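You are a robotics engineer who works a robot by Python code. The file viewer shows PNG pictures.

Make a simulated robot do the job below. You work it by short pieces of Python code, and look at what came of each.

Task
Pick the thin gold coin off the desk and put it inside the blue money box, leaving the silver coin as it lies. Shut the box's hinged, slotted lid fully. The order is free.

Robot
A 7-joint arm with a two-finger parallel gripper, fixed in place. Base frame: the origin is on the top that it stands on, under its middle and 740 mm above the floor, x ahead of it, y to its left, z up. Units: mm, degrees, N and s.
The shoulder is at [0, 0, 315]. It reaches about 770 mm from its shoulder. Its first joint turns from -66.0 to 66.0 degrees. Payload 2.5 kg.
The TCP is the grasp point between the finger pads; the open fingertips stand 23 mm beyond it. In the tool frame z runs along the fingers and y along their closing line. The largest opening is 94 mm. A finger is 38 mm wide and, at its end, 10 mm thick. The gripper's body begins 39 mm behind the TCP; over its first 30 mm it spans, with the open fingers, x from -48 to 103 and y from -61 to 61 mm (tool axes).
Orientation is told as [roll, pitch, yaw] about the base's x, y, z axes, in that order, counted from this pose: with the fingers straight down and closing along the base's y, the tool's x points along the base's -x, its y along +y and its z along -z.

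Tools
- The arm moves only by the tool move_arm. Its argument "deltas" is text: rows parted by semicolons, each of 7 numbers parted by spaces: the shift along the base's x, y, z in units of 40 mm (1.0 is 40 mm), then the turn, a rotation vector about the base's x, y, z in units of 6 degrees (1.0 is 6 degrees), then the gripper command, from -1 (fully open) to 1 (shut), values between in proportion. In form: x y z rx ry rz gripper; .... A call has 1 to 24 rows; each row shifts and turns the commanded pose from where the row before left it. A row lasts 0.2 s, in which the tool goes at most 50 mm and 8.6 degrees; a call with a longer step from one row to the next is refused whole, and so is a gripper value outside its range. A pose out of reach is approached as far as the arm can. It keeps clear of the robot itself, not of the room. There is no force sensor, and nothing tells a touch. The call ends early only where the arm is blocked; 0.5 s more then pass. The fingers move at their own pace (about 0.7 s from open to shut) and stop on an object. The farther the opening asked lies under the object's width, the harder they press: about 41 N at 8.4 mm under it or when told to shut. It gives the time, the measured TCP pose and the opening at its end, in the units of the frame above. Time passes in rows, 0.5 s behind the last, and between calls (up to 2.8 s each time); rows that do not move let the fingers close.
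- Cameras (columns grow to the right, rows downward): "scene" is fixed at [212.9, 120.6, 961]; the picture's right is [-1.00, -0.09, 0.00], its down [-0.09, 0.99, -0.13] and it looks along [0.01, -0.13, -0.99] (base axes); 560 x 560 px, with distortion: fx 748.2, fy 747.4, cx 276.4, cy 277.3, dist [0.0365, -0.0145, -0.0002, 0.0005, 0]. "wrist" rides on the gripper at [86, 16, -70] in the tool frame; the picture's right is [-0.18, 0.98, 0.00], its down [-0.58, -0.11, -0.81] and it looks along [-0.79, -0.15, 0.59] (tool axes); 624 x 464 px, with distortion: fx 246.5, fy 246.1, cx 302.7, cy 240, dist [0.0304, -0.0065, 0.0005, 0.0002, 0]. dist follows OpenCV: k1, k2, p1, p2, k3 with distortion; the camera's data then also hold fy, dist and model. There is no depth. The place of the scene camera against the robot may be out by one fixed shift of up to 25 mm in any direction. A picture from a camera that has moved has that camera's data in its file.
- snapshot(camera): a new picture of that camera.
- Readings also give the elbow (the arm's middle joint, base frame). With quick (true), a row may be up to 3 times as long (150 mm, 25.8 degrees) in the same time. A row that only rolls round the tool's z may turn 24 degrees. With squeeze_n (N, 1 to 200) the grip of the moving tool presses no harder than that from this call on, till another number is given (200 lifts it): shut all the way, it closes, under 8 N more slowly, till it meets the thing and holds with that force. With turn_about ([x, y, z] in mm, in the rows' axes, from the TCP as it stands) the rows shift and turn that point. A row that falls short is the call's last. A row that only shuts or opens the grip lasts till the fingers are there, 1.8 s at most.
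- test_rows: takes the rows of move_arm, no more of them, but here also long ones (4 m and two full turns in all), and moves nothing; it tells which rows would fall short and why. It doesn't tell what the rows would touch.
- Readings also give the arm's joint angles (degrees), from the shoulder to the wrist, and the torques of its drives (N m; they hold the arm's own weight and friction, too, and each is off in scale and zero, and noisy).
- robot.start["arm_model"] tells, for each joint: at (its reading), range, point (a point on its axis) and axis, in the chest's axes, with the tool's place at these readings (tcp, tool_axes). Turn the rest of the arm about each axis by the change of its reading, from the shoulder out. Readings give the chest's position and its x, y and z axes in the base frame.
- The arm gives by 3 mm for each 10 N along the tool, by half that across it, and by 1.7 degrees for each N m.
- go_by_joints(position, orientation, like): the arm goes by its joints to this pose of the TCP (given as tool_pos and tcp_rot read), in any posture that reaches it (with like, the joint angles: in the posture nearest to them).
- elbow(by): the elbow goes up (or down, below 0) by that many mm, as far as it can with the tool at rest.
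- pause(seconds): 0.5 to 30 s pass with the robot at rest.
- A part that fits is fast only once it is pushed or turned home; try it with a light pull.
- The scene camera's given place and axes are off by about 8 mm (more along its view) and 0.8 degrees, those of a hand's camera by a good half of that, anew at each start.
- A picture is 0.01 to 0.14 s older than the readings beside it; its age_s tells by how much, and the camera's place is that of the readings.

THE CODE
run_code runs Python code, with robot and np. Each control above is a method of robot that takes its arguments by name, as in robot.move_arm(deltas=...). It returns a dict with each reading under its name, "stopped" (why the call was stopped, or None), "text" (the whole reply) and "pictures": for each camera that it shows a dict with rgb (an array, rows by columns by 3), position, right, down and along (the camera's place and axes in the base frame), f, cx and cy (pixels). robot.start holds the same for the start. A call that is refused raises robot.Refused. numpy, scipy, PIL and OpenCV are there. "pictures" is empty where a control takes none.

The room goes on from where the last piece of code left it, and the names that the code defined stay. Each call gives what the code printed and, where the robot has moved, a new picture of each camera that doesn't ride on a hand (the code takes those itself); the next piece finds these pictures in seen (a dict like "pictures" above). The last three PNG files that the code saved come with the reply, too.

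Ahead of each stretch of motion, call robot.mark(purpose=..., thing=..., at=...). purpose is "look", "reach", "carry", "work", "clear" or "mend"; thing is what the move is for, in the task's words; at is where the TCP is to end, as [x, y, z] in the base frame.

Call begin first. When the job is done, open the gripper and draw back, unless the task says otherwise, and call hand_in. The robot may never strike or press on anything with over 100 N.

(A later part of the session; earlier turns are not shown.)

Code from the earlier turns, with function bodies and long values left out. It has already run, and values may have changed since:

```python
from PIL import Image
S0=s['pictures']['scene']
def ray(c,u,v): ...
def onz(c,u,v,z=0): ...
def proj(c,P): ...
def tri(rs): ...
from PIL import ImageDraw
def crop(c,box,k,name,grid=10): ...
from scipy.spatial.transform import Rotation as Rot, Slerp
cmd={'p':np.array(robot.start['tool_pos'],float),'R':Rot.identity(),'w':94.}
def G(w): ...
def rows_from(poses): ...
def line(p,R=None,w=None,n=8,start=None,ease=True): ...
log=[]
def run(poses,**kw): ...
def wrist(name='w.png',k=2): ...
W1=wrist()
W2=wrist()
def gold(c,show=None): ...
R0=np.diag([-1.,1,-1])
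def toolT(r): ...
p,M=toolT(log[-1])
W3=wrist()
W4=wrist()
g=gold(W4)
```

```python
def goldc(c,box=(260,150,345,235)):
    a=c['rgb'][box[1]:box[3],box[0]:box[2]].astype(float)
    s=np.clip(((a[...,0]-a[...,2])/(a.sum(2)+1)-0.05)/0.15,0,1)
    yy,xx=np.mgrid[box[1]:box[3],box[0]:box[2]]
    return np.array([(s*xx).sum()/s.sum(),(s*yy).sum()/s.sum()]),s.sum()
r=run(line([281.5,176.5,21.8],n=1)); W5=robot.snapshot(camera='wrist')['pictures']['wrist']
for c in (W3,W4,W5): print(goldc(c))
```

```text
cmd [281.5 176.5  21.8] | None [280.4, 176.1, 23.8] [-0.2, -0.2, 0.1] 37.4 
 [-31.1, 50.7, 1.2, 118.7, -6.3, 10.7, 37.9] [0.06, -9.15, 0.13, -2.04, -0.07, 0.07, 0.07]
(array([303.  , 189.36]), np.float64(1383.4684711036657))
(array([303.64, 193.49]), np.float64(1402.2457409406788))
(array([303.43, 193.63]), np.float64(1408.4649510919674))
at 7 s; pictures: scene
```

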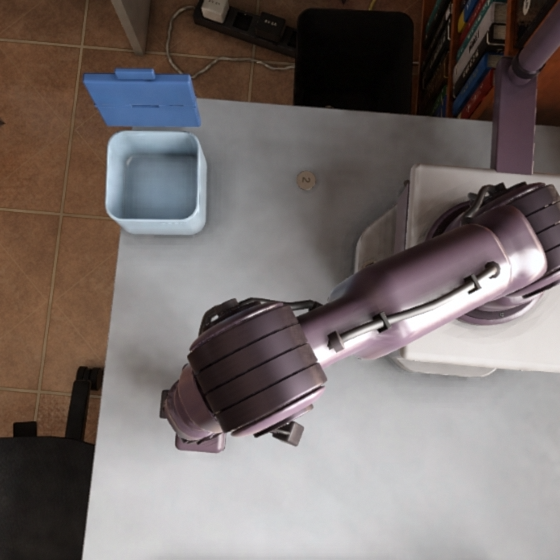

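```python
r=run([(cmd['p'],cmd['R'],0.)],squeeze_n=20); W6=wrist()
print(goldc(W6)); crop(W6,(220,120,380,260),7,'a.png')
```

```text
cmd [281.5 176.5  21.8] | None [280.5, 176.4, 23.7] [0.0, 0.0, 0.1] 22.9 
 [-30.7, 50.7, 1.5, 118.6, -6.3, 10.7, 37.7] [-0.73, -8.92, -0.53, -1.67, -0.08, -0.08, 0.15]
(array([302.31, 194.04]), np.float64(1374.6271886910004))
at 8 s; pictures: scene, w.png, a.png
```

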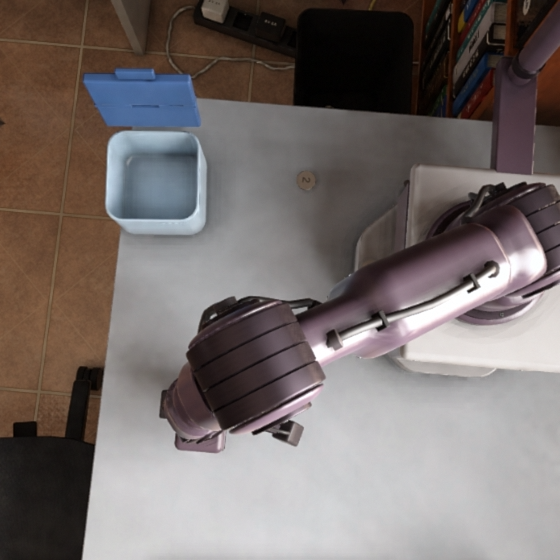

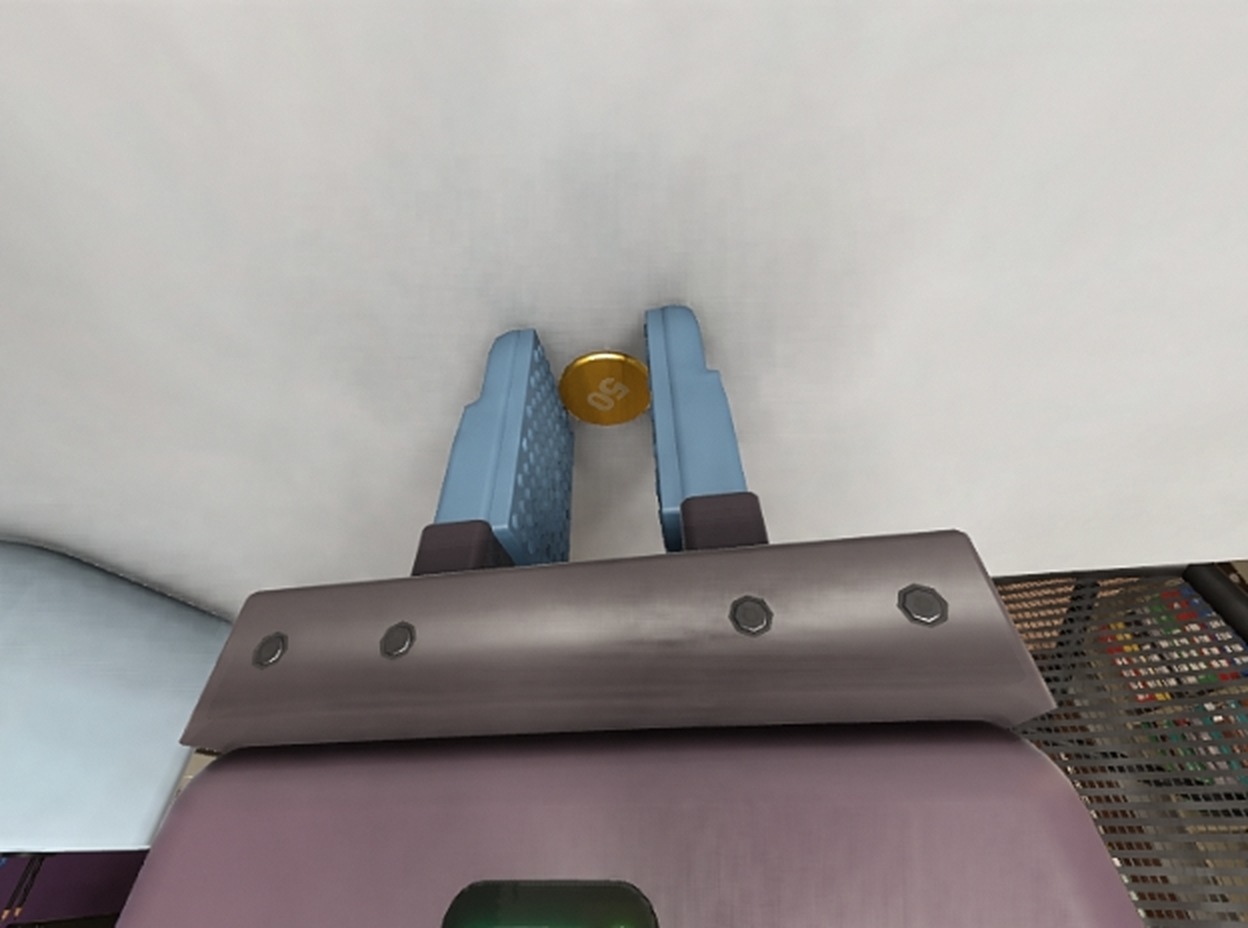

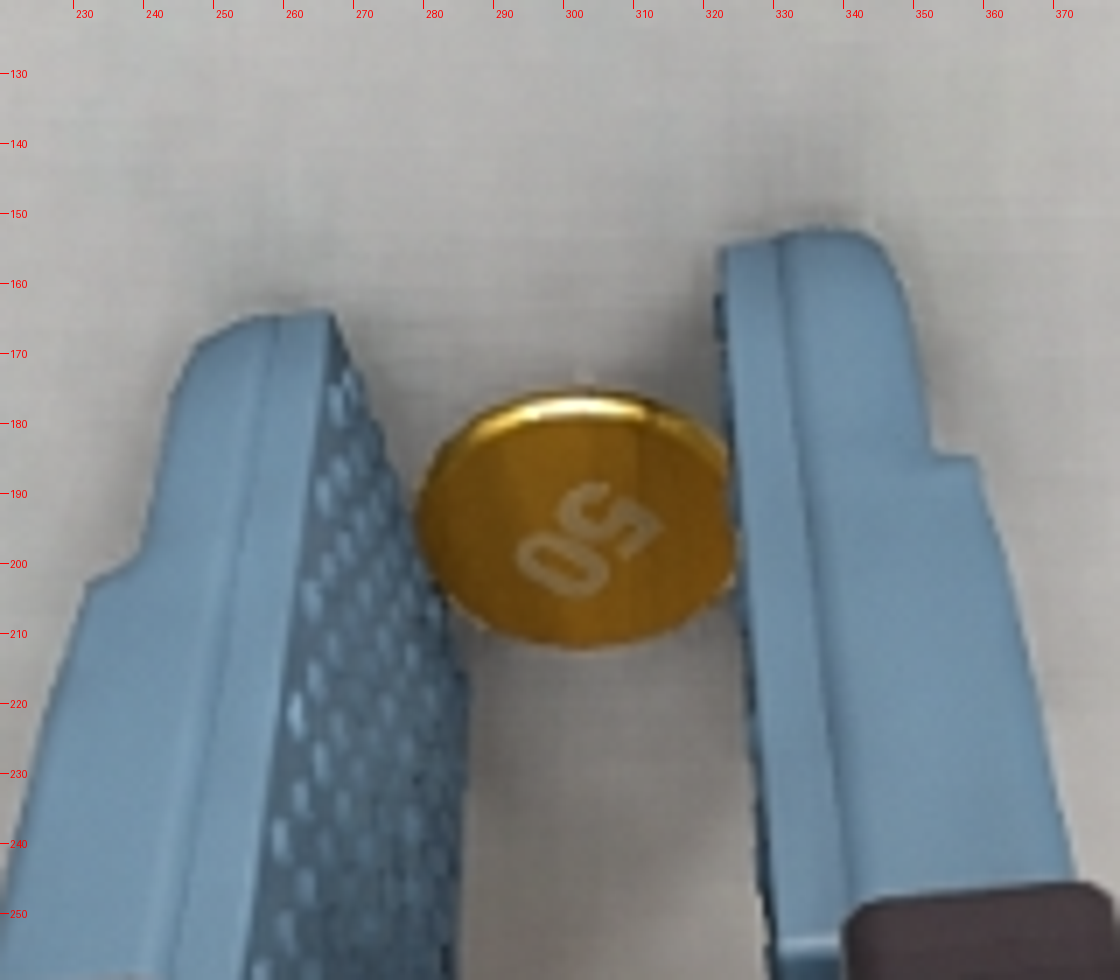

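```python
from scipy.optimize import least_squares
inn=[(49.5,84.8),(74.5,78.3),(99.5,70.5),(117,63),(129.5,61),(149.5,67.5),(164.5,82),(184.5,113.3),(199.5,135.8),(214.5,158.3)]
out=[(199.5,184.5),(174.5,190.5),(149.5,195),(129.5,188.8),(99.5,165),(74.5,143.8),(49.5,121.3),(32.5,95.8)]
bas=[(99.5,44),(124.5,34.5),(149.5,24),(167,19.3),(184.5,27),(199.5,50.8),(214.5,78.3),(229.5,107)]
f=lambda x,y:(70+x/6-.5,55+y/6-.5)
sout=[f(*q) for q in [(400,455),(600,457),(260,482),(226,560),(220,700),(212,880),(245,965),(740,472),(775,530)]]
sinn=[f(*q) for q in [(350,982),(500,984),(650,985),(735,955),(760,880),(764,700),(766,580)]]
sbas=[f(*q) for q in [(400,1074),(550,1077),(700,1078),(790,1052),(816,980),(820,800),(822,680)]]
def sd(P,x,t=0):
    c,s=np.cos(x[2]),np.sin(x[2]); d=P[:2]-x[:2]; q=np.abs([c*d[0]+s*d[1],-s*d[0]+c*d[1]])-np.array([x[3],x[4]])+x[5]
    return np.linalg.norm(np.maximum(q,0))+min(q.max(),0)-x[5]+t
def Sc(x):
    c=dict(S0); c['position']=S0['position']+x[8:11]; return c
def res(x):
    S=Sc(x); r=[]
    for c,(i,o,b) in ((W1,(inn,out,bas)),(S,(sinn,sout,sbas))):
        r+=[sd(onz(c,*q,x[6]),x,x[7]) for q in i]+[sd(onz(c,*q,x[6]),x) for q in o]+[sd(onz(c,*q,2),x) for q in b]
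    r+=list(0.3*(onz(S,209.4,403.2,2)[:2]-[281,177]))
    r+=[0.1*x[10]]
    return np.array(r)
o=least_squares(res,[367,-85,.09,55,55,18,80,3,-14,14,0]); bx=o.x
print(bx,np.degrees(bx[2]),o.fun)
SC=Sc(bx)
for a,b,c in [((82.5,80.5),(238,56),(67,300.5)),((106.5,125.5),(262.5,15),(132,204)),((200,126),None,(9,98))]:
    print('S+W1',tri([ray(SC,*a),ray(W1,*c)]))
print(tri([ray(W2,28,353.5),ray(W1,132,204)]))
```

```text
[366.89 -86.8    0.08  55.64  55.81  21.4   86.58   2.75 -13.96  13.89
   0.34] 4.589563236613833 [ 1.23 -0.02 -0.6  -0.04 -0.38  0.43  0.66  0.15  0.25  0.38  0.03  0.44
 -0.26 -1.12  0.28  0.98  0.45  0.51 -0.29 -0.43 -0.05 -0.25  0.02 -1.05
  0.01  0.62 -0.4  -0.23 -0.25 -0.32 -0.32 -0.23 -0.3  -0.53 -0.59 -0.16
 -0.1   0.15  0.5  -0.35  0.57 -0.57 -0.45 -0.04 -0.05  1.    0.15  0.3
  0.26 -0.29  0.86  0.03]
S+W1 (array([ 428.34, -152.62,  203.12]), [0.5, 0.5])
S+W1 (array([ 426.29, -140.31,   95.46]), [0.3, 0.3])
S+W1 (array([ 315.9 , -150.44,   92.45]), [0.1, 0.1])
(array([ 422.81, -138.7 ,   97.67]), [1.6, 1.6])
at 8 s; pictures: none, as the robot has not moved
```

```python
p,M=toolT(log[-1])
def tool_hit(c,u,v,ax,val):
    o,d=ray(c,u,v); o=M.T@(o-p); d=M.T@d
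    return o+d*(val-o[ax])/d[ax]
for uv in [(322.5,155),(347,160),(352,185),(359,185),(372,245),(378,246),(383,271),(266.5,164.5),(247,170),(232,203),(218,262),(212,263),(206,287)]:
    print(uv,tool_hit(W6,*uv,0,19))
for uv in [(125,297),(484,266)]:
    print('rail',tool_hit(W6,*uv,2,-39))
x0=tool_hit(W6,484,266,2,-39)[0]
for uv in [(90,372),(527,354),(60,462),(570,462)]:
    print('rail',tool_hit(W6,*uv,0,x0),tool_hit(W6,*uv,0,32))
def B(u,v,z):
    c,s=np.cos(bx[2]),np.sin(bx[2]); return np.array([bx[0]+c*u-s*v,bx[1]+s*u+c*v,z])
def toB(P):
    c,s=np.cos(bx[2]),np.sin(bx[2]); d=np.array(P[:2])-bx[:2]; return np.array([c*d[0]+s*d[1],-s*d[0]+c*d[1],P[2]])
for nm,uv,z in [('in top',(82.5,80.5),203),('out top',(83,73.3),202),('in top near',(189.7,81),203),('tab in base',(117.5,78.5),203),('tab in base',(154,78.5),203),('tab top in',(114.7,72),216),('tab top out',(115,68),215),('tab top out',(152.5,68.5),215)]:
    print(nm,toB(onz(SC,*uv,z)))
```

```text
(322.5, 155) [19.   13.29 25.16]
(347, 160) [19.   23.36 18.95]
(352, 185) [19.   23.64  3.29]
(359, 185) [19.   26.2   2.74]
(372, 245) [ 19.    26.5  -25.28]
(378, 246) [ 19.    28.22 -25.88]
(383, 271) [ 19.    28.06 -34.7 ]
(266.5, 164.5) [ 19.   -12.44  24.81]
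(247, 170) [ 19.   -21.55  23.  ]
(232, 203) [ 19.   -25.19   2.58]
(218, 262) [ 19.   -25.18 -25.72]
(212, 263) [ 19.   -27.34 -25.87]
(206, 287) [ 19.   -27.28 -34.85]
rail [ 25.23 -49.12 -39.  ]
rail [ 25.36  50.39 -39.  ]
rail [ 25.36 -49.   -59.06] [ 32.   -41.7  -60.26]
rail [ 25.36  50.02 -58.67] [ 32.    46.34 -59.92]
rail [ 25.36 -46.1  -75.81] [ 32.   -39.13 -75.15]
rail [ 25.36  48.39 -74.28] [ 32.    44.89 -73.8 ]
in top [ 56.45 -70.34 203.  ]
out top [ 56.48 -78.64 202.  ]
in top near [-56.22 -70.9  203.  ]
tab in base [ 19.8  -72.92 203.  ]
tab in base [-18.58 -73.3  203.  ]
tab top in [ 20.   -74.63 216.  ]
tab top out [ 20.05 -79.37 215.  ]
tab top out [-18.83 -79.22 215.  ]
at 8 s; pictures: none, as the robot has not moved
```

```python
Rb=Rot.from_euler('z',4.6,degrees=True)
robot.mark(purpose='carry',thing='thin gold coin',at=[float(x) for x in B(0,5,55)])
r=run([(np.array([281.5,176.5,26.]),cmd['R'],0),(np.array([281.5,176.5,36.]),cmd['R'],0),(np.array([283,173,52.]),cmd['R'],0)]); W7=wrist()
print(goldc(W7))
```

```text
cmd [283. 173.  52.] | None [283.2, 172.8, 51.6] [0.0, 0.0, 0.1] 22.9 
 [-29.5, 45.2, 2.1, 120.7, -6.2, 14.1, 36.9] [-0.46, -9.5, -0.26, -2.19, -0.06, 0.16, 0.13]
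(array([302.25, 194.03]), np.float64(1345.2893620771029))
at 9 s; pictures: scene, w.png
```

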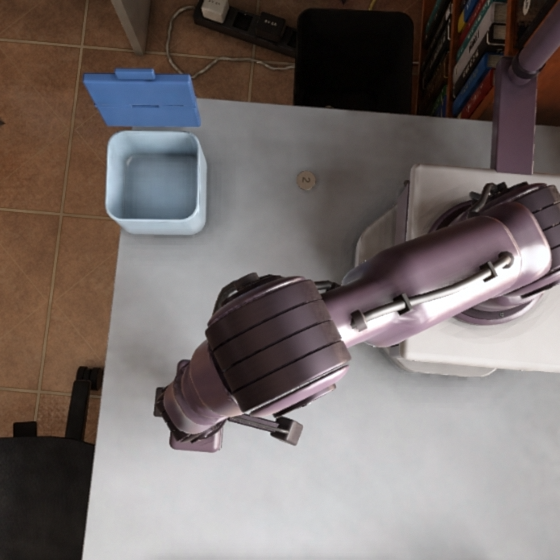

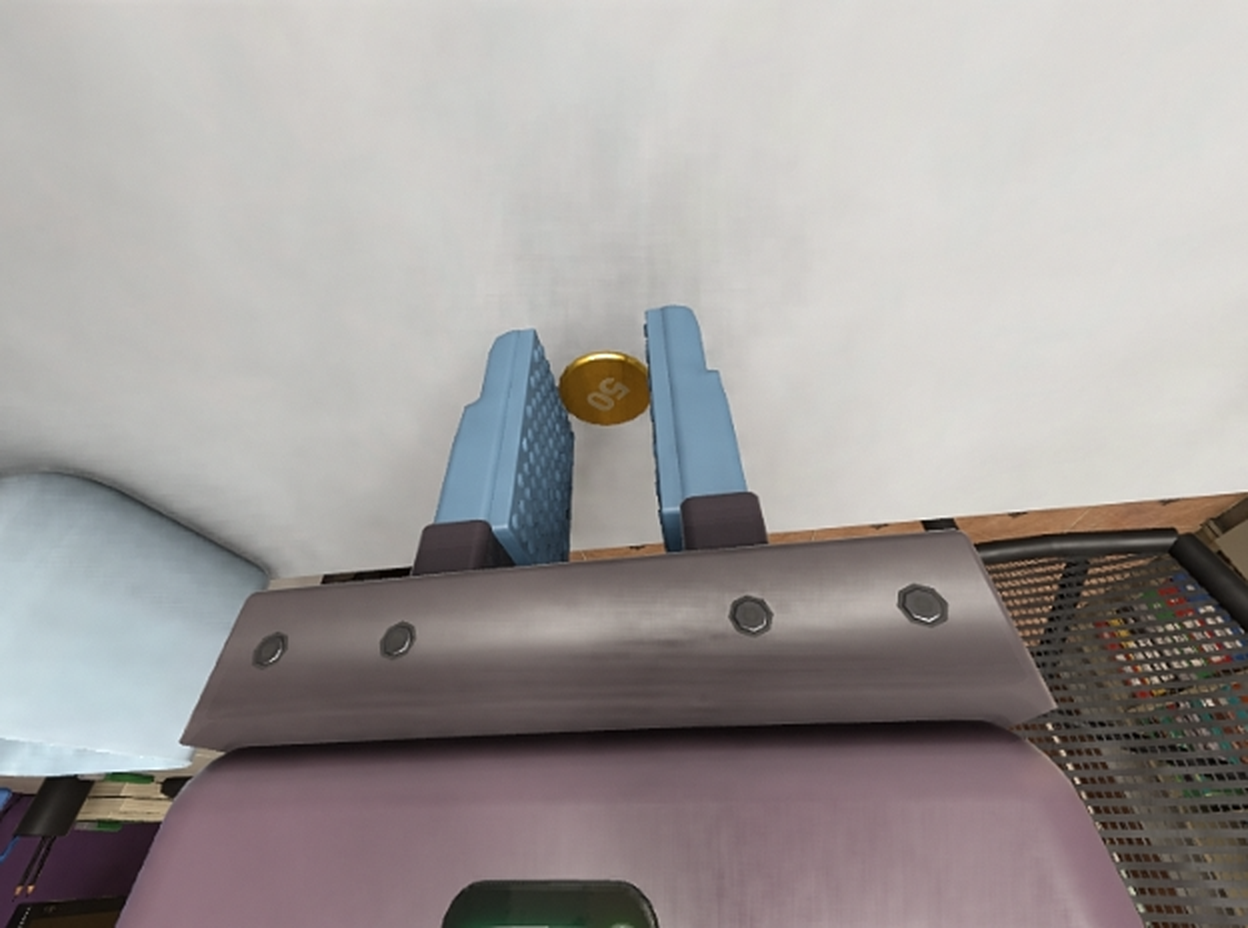

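```python
def bez(ctrl,R=None,w=None,n=10,start=None):
    p0,R0_,w0=start if start else (cmd['p'],cmd['R'],cmd['w'])
    R=R0_ if R is None else R; w=w0 if w is None else w
    P=[np.array(p0,float)]+[np.array(c,float) for c in ctrl]
    def ev(t):
        Q=P
        while len(Q)>1: Q=[a*(1-t)+b*t for a,b in zip(Q[:-1],Q[1:])]
        return Q[0]
    ts=np.linspace(0,1,300); X=np.array([ev(t) for t in ts]); L=np.r_[0,np.cumsum(np.linalg.norm(np.diff(X,axis=0),axis=1))]
    sl=Slerp([0,1],Rot.concatenate([R0_,R])); out=[]
    for i in range(1,n+1):
        t=i/n; s=min(1.,0.4*t+0.6*(3*t*t-2*t**3))
        out.append((ev(np.interp(s*L[-1],L,ts)),sl(s),w0+(w-w0)*s))
    return out
path=bez([[300,130,150],B(0,70,160),B(0,7,136)],R=Rb,n=11)
for q in path: print(toB(q[0]))
r=run(path); W8=wrist()
def overlay(c,name,k=2,th=96.5):
    im=Image.fromarray(c['rgb']).resize((c['rgb'].shape[1]*k,c['rgb'].shape[0]*k),Image.LANCZOS); d=ImageDraw.Draw(im)
    pts=[]
    for i,(su,sv) in enumerate([(1,1),(-1,1),(-1,-1),(1,-1)]):
        for a in np.radians(np.linspace(0,90,7)+90*i):
            pts.append(B(su*(bx[3]-bx[5])+bx[5]*np.cos(a),sv*(bx[4]-bx[5])+bx[5]*np.sin(a),bx[6]))
    for q in proj(c,pts):
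        x,y=(q+.5)*k; d.ellipse([x-2,y-2,x+2,y+2],fill='red')
    im.save(name)
overlay(W8,'w.png')
```

```text
[-60.69 258.72  65.3 ]
[-56.66 245.77  83.22]
[-50.52 225.91 102.23]
[-42.55 199.7  119.25]
[-33.52 168.93 132.5 ]
[-24.29 135.79 141.38]
[-15.73 102.47 146.01]
[ -8.59  71.01 146.89]
[ -3.46  43.37 144.71]
[ -0.69  21.45 140.52]
[  0.   7. 136.]
cmd [366.33 -79.82 136.  ] | None [365.5, -80.7, 135.6] [0.1, 0.0, 4.4] 22.9 
 [18.6, 34.8, 7.3, 113.5, -7.7, 32.2, -10.4] [-0.54, -9.8, -0.16, -3.18, -0.12, 0.02, 0.12]
at 11 s; pictures: scene, w.png
```

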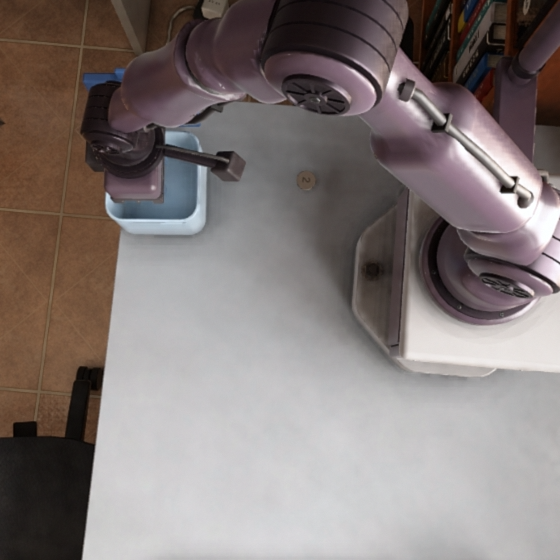

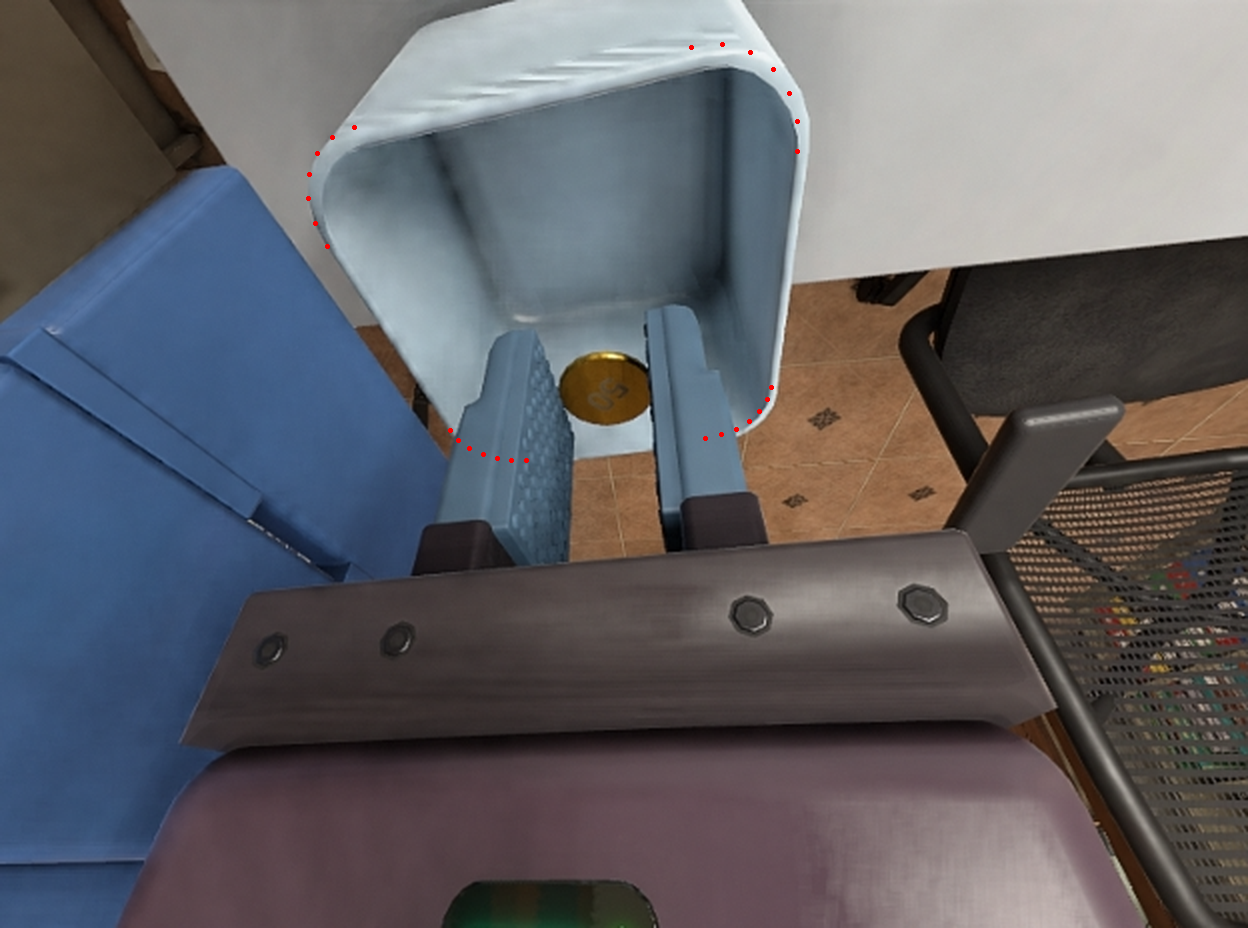

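```python
r=run(line(B(0,7,56),n=6)); W9=wrist(); overlay(W9,'w.png'); print(r['elbow'])
```

```text
cmd [366.33 -79.82  56.  ] | None [366.1, -80.6, 54.9] [0.0, 0.0, 4.4] 22.9 
 [16.3, 47.8, 4.7, 111.0, -9.4, 21.5, -8.8] [-0.45, -9.92, -0.17, -2.65, -0.09, 0.03, 0.08]
[231.9, -61.5, 499.1]
at 13 s; pictures: scene, w.png
```

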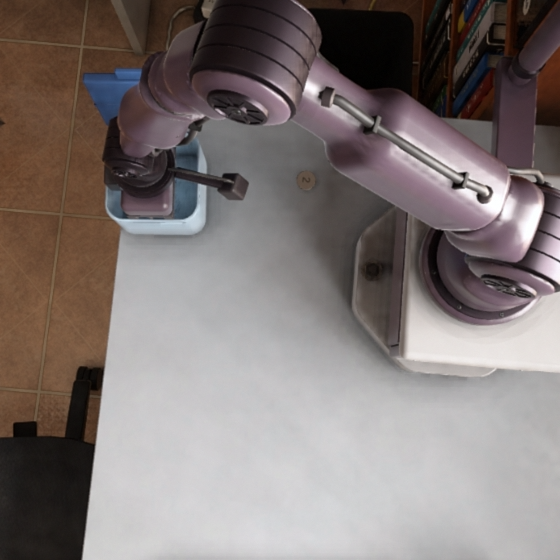

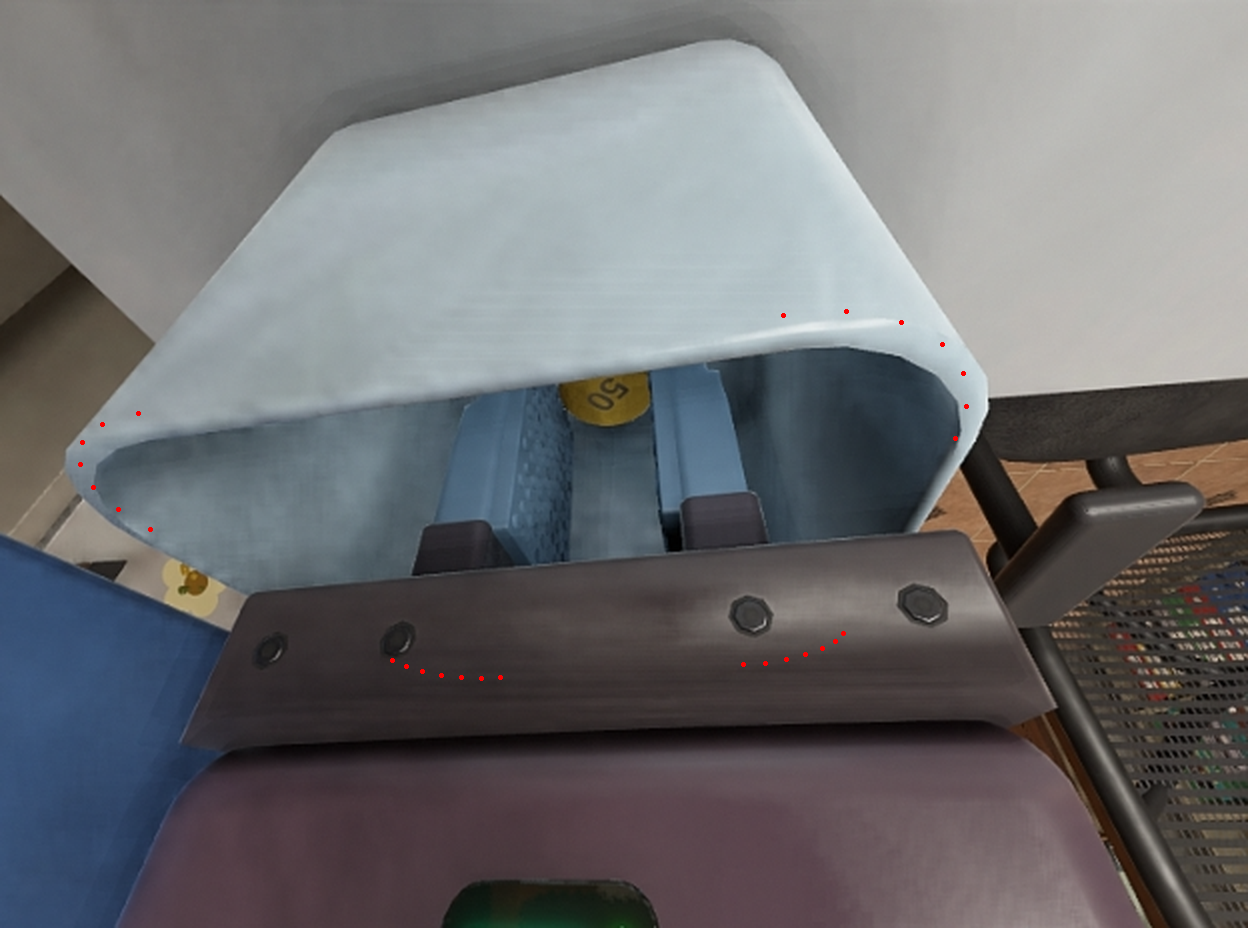

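```python
robot.mark(purpose='clear',thing='thin gold coin',at=[float(x) for x in B(0,7,190)])
path=[(cmd['p'],cmd['R'],35.),(cmd['p'],cmd['R'],35.)]
path+=line(B(0,7,190),n=6,start=path[-1])
r=run(path); W10=wrist(); overlay(W10,'w.png')
```

```text
cmd [366.33 -79.82 190.  ] | None [365.9, -78.6, 189.2] [0.0, 0.0, 4.4] 34.9 
 [19.4, 26.6, 8.5, 113.1, -5.8, 40.7, -11.8] [-0.13, -8.45, 0.11, -4.15, -0.03, 0.19, 0.08]
at 15 s; pictures: scene, w.png
```

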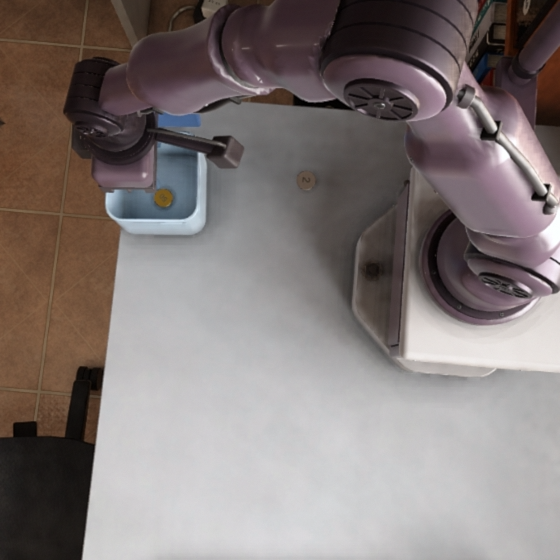

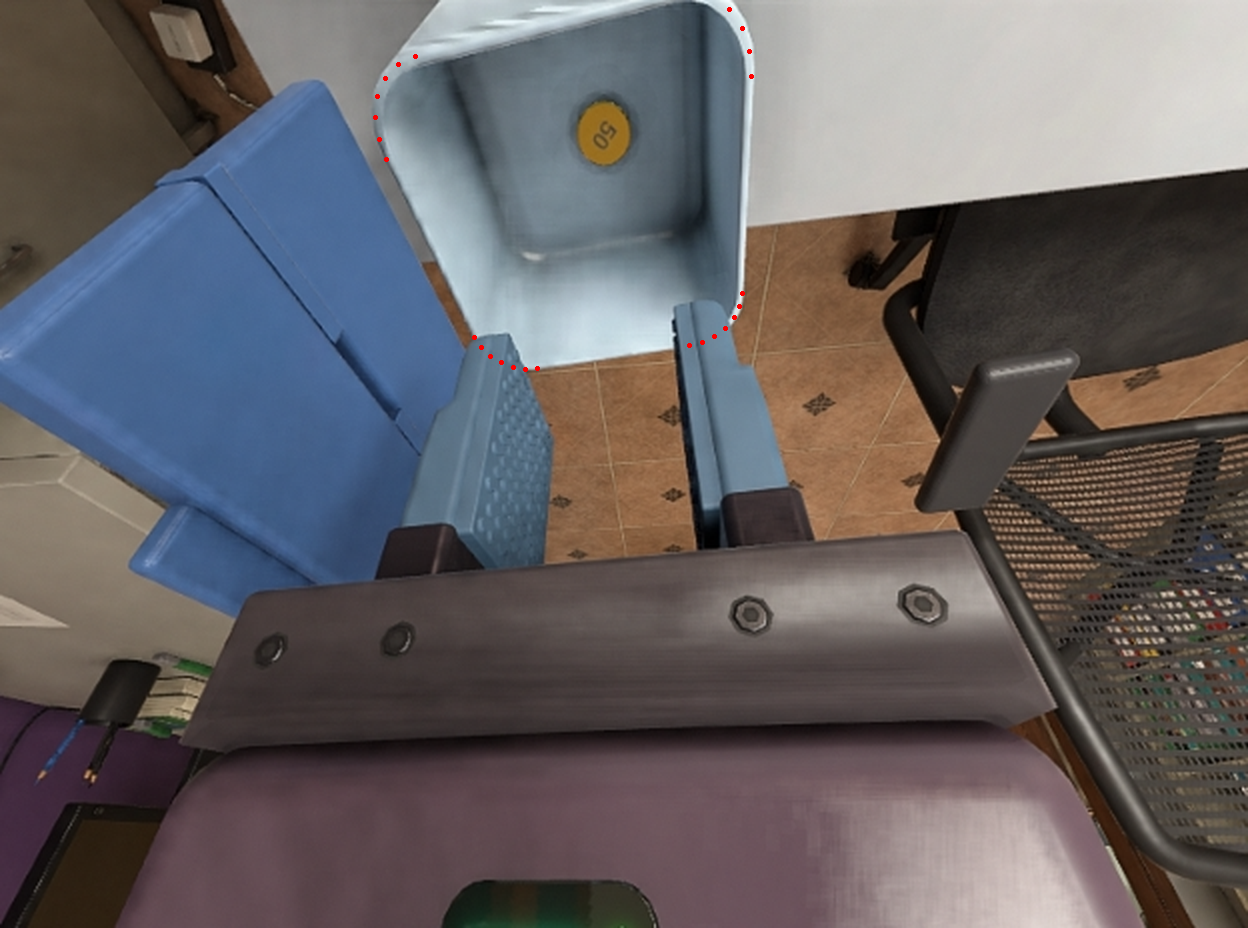

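```python
crop(W10,(0,20,200,320),4,'a.png')
def hitu(c,uv,u):
    o,d=ray(c,*uv); a=toB(o); b=toB(o+d*100)-a
    return a+b*(u-a[0])/b[0]
print('tab top outer',toB(tri([ray(W10,64.5,283),ray(SC,152.5,68.5)])[0]),tri([ray(W10,64.5,283),ray(SC,152.5,68.5)])[1])
for uv in [(64.5,283),(72,285),(93,253),(84,254)]: print('tab',hitu(W10,uv,-19.5))
for uv in [(2,176),(161,40),(148,41),(110,82),(78,91)]: print('side',hitu(W10,uv,-56))
for uv in [(116,83),(90,86)]: print('side',hitu(W8,uv,-56))
```

```text
tab top outer [-19.96 -78.03 218.71] [0.6, 0.6]
tab [-19.5  -79.83 218.16]
tab [-19.5  -75.8  219.38]
tab [-19.5  -75.13 205.26]
tab [-19.5  -79.31 205.22]
side [-56.  -70.7 202.4]
side [-56.   -60.99  89.88]
side [-56.   -70.91  85.08]
side [-56.   -67.1  140.41]
side [-56.   -81.64 143.02]
side [-56.   -58.01  95.61]
side [-56.   -71.89  92.33]
at 15 s; pictures: a.png
```

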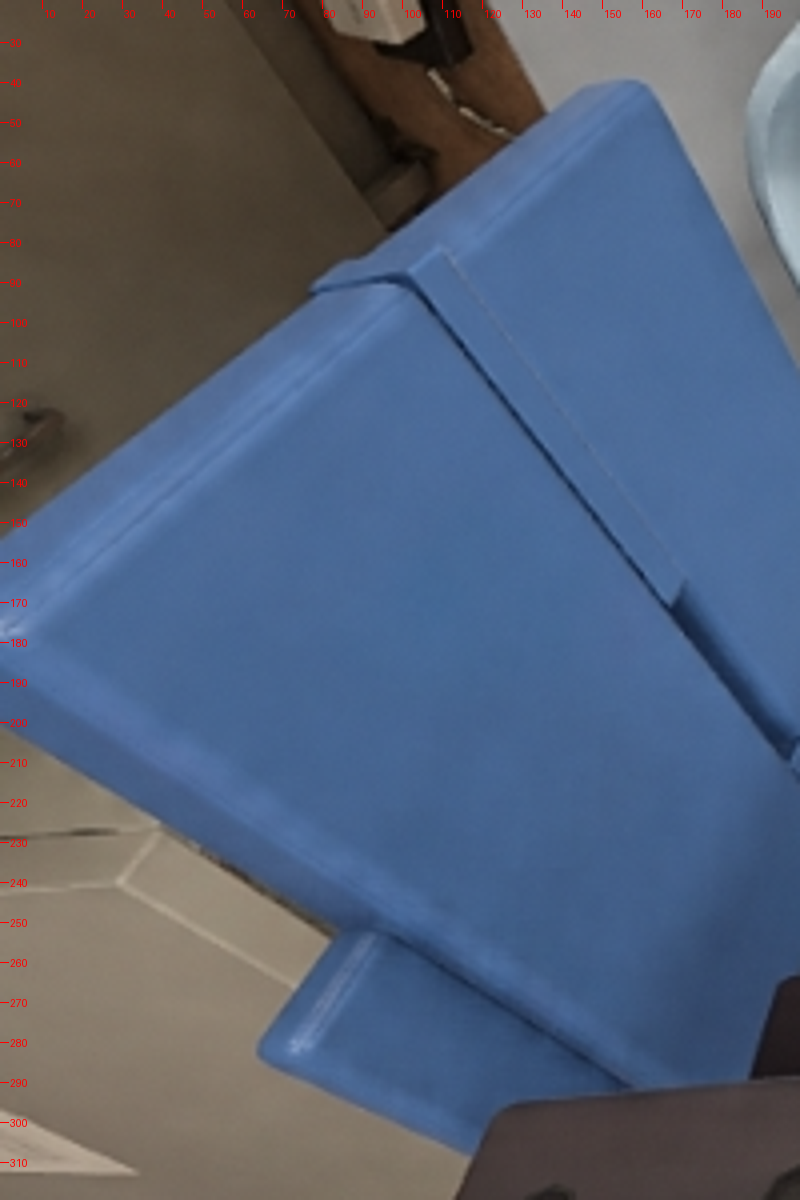

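```python
H=np.array([-60.,89.5])
def lidpt(th,s,n):
    t=np.radians(th); return H+s*np.array([np.cos(t),np.sin(t)])+n*np.array([-np.sin(t),np.cos(t)])
path=bez([B(0,5,275),B(0,-74.5,280),B(0,-74.5,236)],n=7)
path+=line(B(0,-74.5,203),n=3,start=path[-1])
for q in path: print(toB(q[0]))
print(robot.test_rows(deltas=rows_from(path))['text'])
```

```text
[ -0.     6.03 203.  ]
[  0.     1.37 223.03]
[ -0.   -10.78 244.9 ]
[ -0.   -32.03 260.51]
[  0.   -56.68 261.74]
[  0.   -71.84 248.66]
[  0.  -74.5 236. ]
[  0.   -74.5  226.22]
[  0.   -74.5  212.78]
[  0.  -74.5 203. ]
every row is in reach
at 15 s; pictures: scene
```

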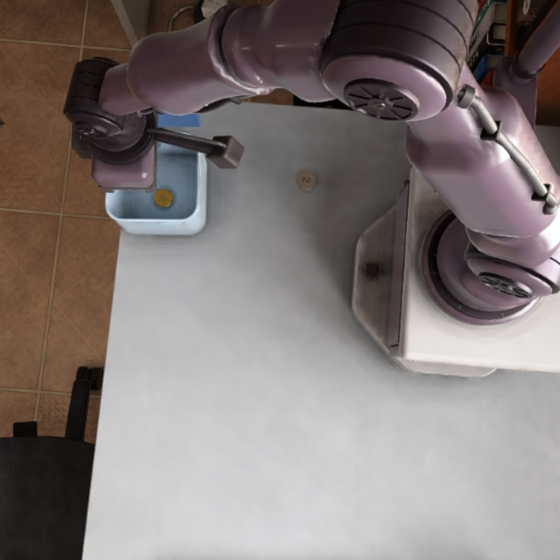

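```python
robot.mark(purpose='reach',thing="box's hinged, slotted lid",at=[float(x) for x in B(0,-74.5,203)])
r=run(path); W11=wrist(); overlay(W11,'w.png')
```

```text
cmd [ 372.85 -161.06  203.  ] | None [373.8, -161.9, 203.0] [0.0, 0.0, 4.4] 34.9 
 [28.2, 29.6, 6.0, 104.5, -4.1, 46.1, -24.5] [-0.36, -10.49, 0.03, -3.93, -0.06, 0.13, 0.1]
at 18 s; pictures: scene, w.png
```

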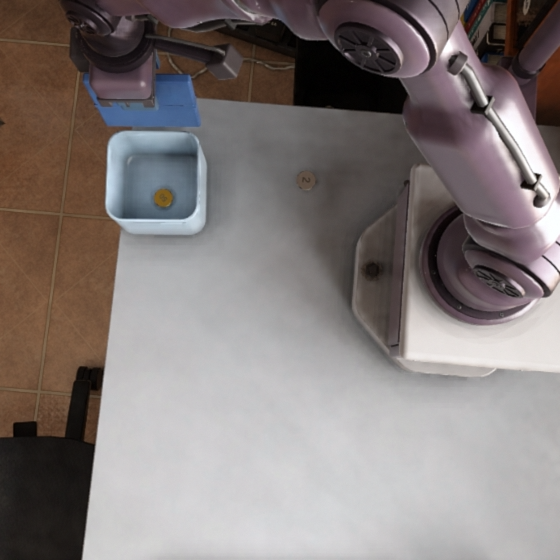

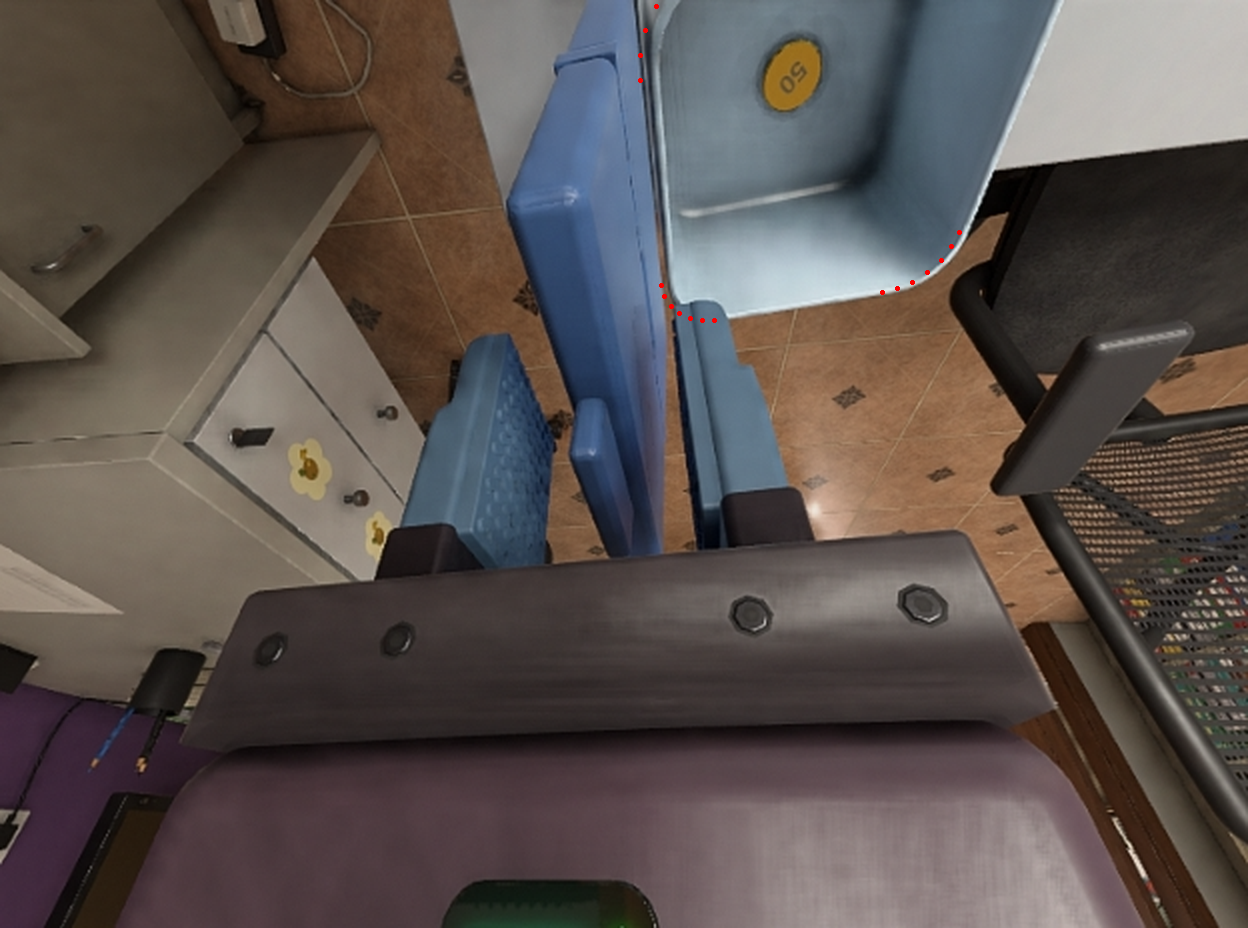

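```python
def tcp_for(th,s,phi=0,w=35,n=7):
    q=lidpt(th,s,n); f=np.radians(phi)   # phi: hand leans toward the box front
    up=np.array([np.sin(f),np.cos(f)]); fw=np.array([np.cos(f),-np.sin(f)])
    q=q+23*up+w/2*fw
    return (B(0,q[0],q[1]),Rb*Rot.from_euler('x',-phi,degrees=True),w)
path=[tcp_for(th,93) for th in (97,91,84,77,70,64,60)]
robot.mark(purpose='work',thing="box's hinged, slotted lid",at=[float(x) for x in path[-1][0]])
r=run(path); W12=wrist(); overlay(W12,'w.png')
```

```text
cmd [367.06 -88.86 196.54] | None [367.3, -88.4, 197.5] [0.0, 0.0, 4.4] 34.9 
 [19.5, 26.2, 7.0, 112.0, -4.6, 42.1, -14.1] [-0.37, -8.63, 0.05, -4.08, 0.01, 0.05, 0.08]
at 19 s; pictures: scene, w.png
```

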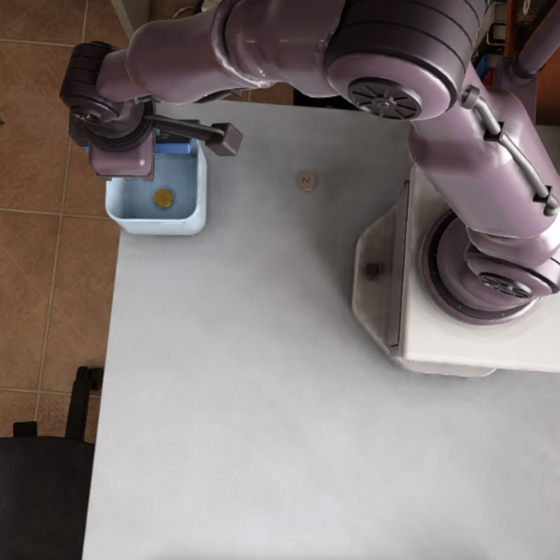

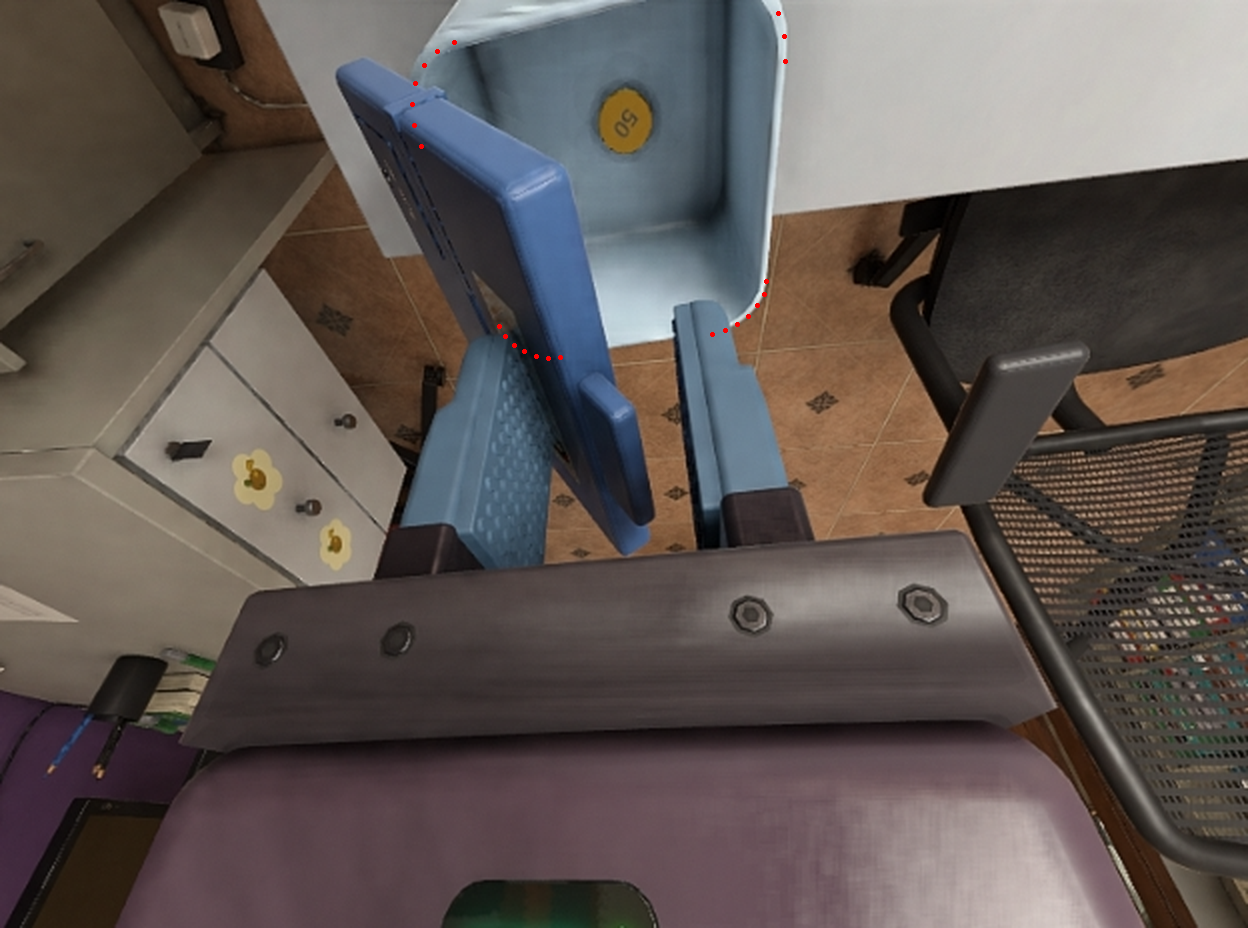

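```python
def lidover(c,th,name,k=2):
    im=Image.fromarray(c['rgb']).resize((c['rgb'].shape[1]*k,c['rgb'].shape[0]*k),Image.LANCZOS); d=ImageDraw.Draw(im)
    pts=[B(u,*lidpt(th,s,n)) for u in(-56,56) for s in(3.5,115) for n in(-2.3,7)]+[B(u,*lidpt(th,131,n)) for u in(-19.5,19.5) for n in(0,5)]
    for q in proj(c,pts):
        x,y=(q+.5)*k; d.ellipse([x-2,y-2,x+2,y+2],fill='red')
    im.save(name)
lidover(W12,61,'a.png'); lidover(W11,96.5,'b.png')
```

```text
at 19 s; pictures: a.png, b.png
```

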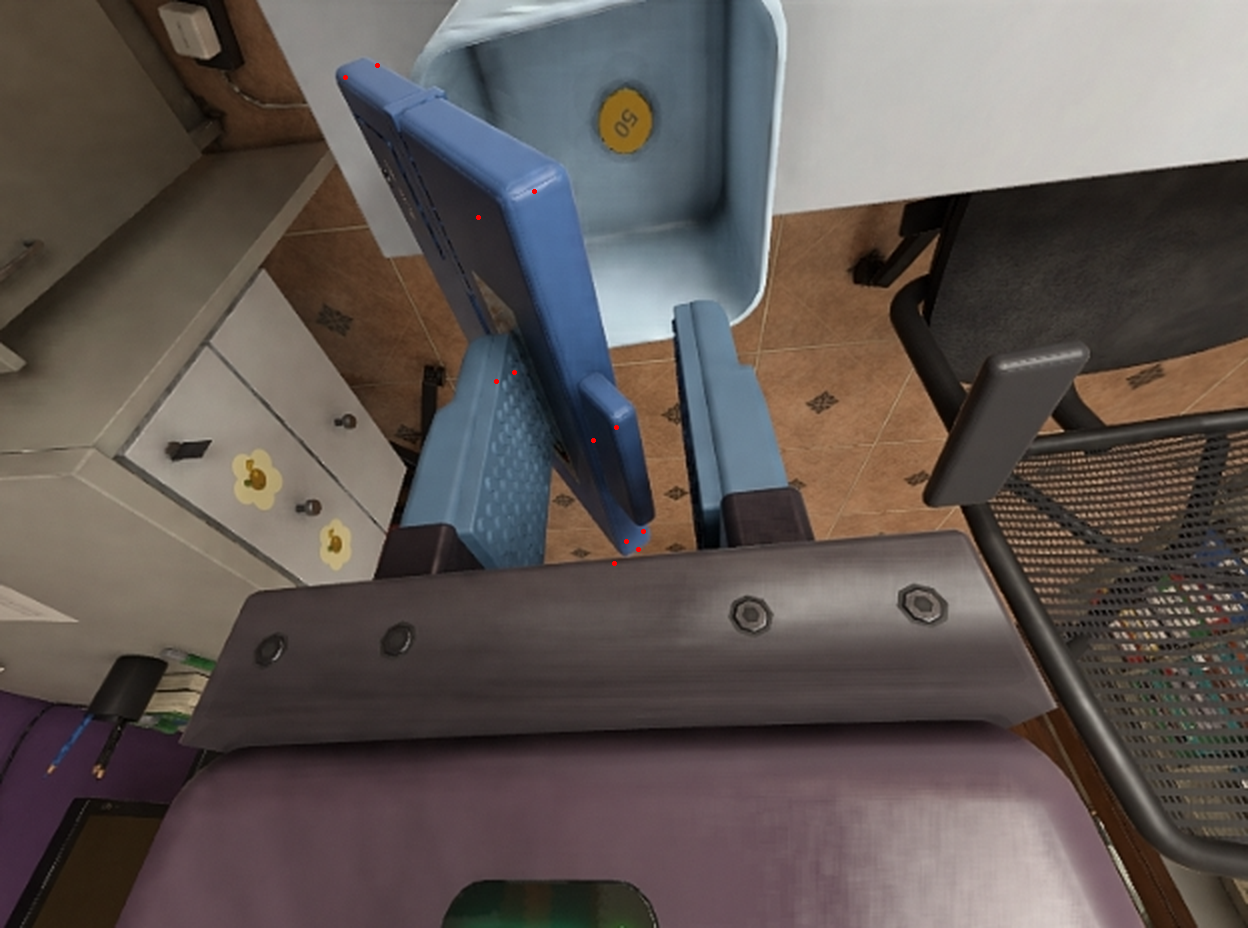

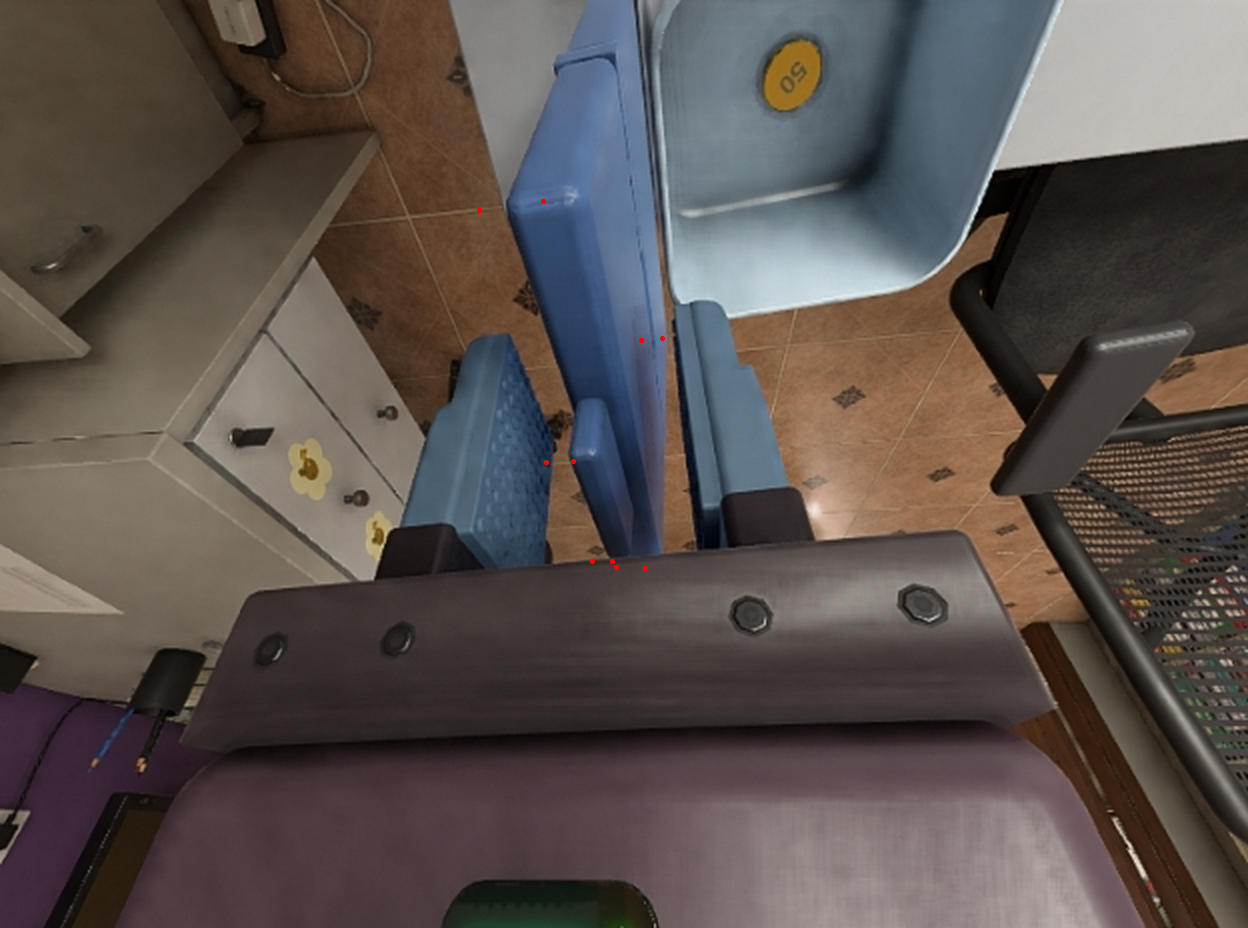

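```python
path=[tcp_for(56,93,w=42),tcp_for(50,93,w=50)]+[tcp_for(th,s,w=50) for th,s in ((42,94),(34,95),(26,96),(18,96),(11,96),(6,96))]
robot.mark(purpose='work',thing="box's hinged, slotted lid",at=[float(x) for x in tcp_for(0,96,w=50)[0]])
print(robot.test_rows(deltas=rows_from(path))['text'])
r=run(path); W13=wrist(); lidover(W13,6,'w.png')
```

```text
every row is in reach
cmd [362.11 -27.25 129.5 ] | None [361.6, -27.1, 129.7] [0.0, 0.0, 4.4] 50.1 
 [11.1, 34.3, 7.9, 116.4, -8.9, 29.9, -1.2] [-0.18, -9.43, 0.14, -3.02, -0.04, 0.01, 0.07]
at 21 s; pictures: scene, w.png
```

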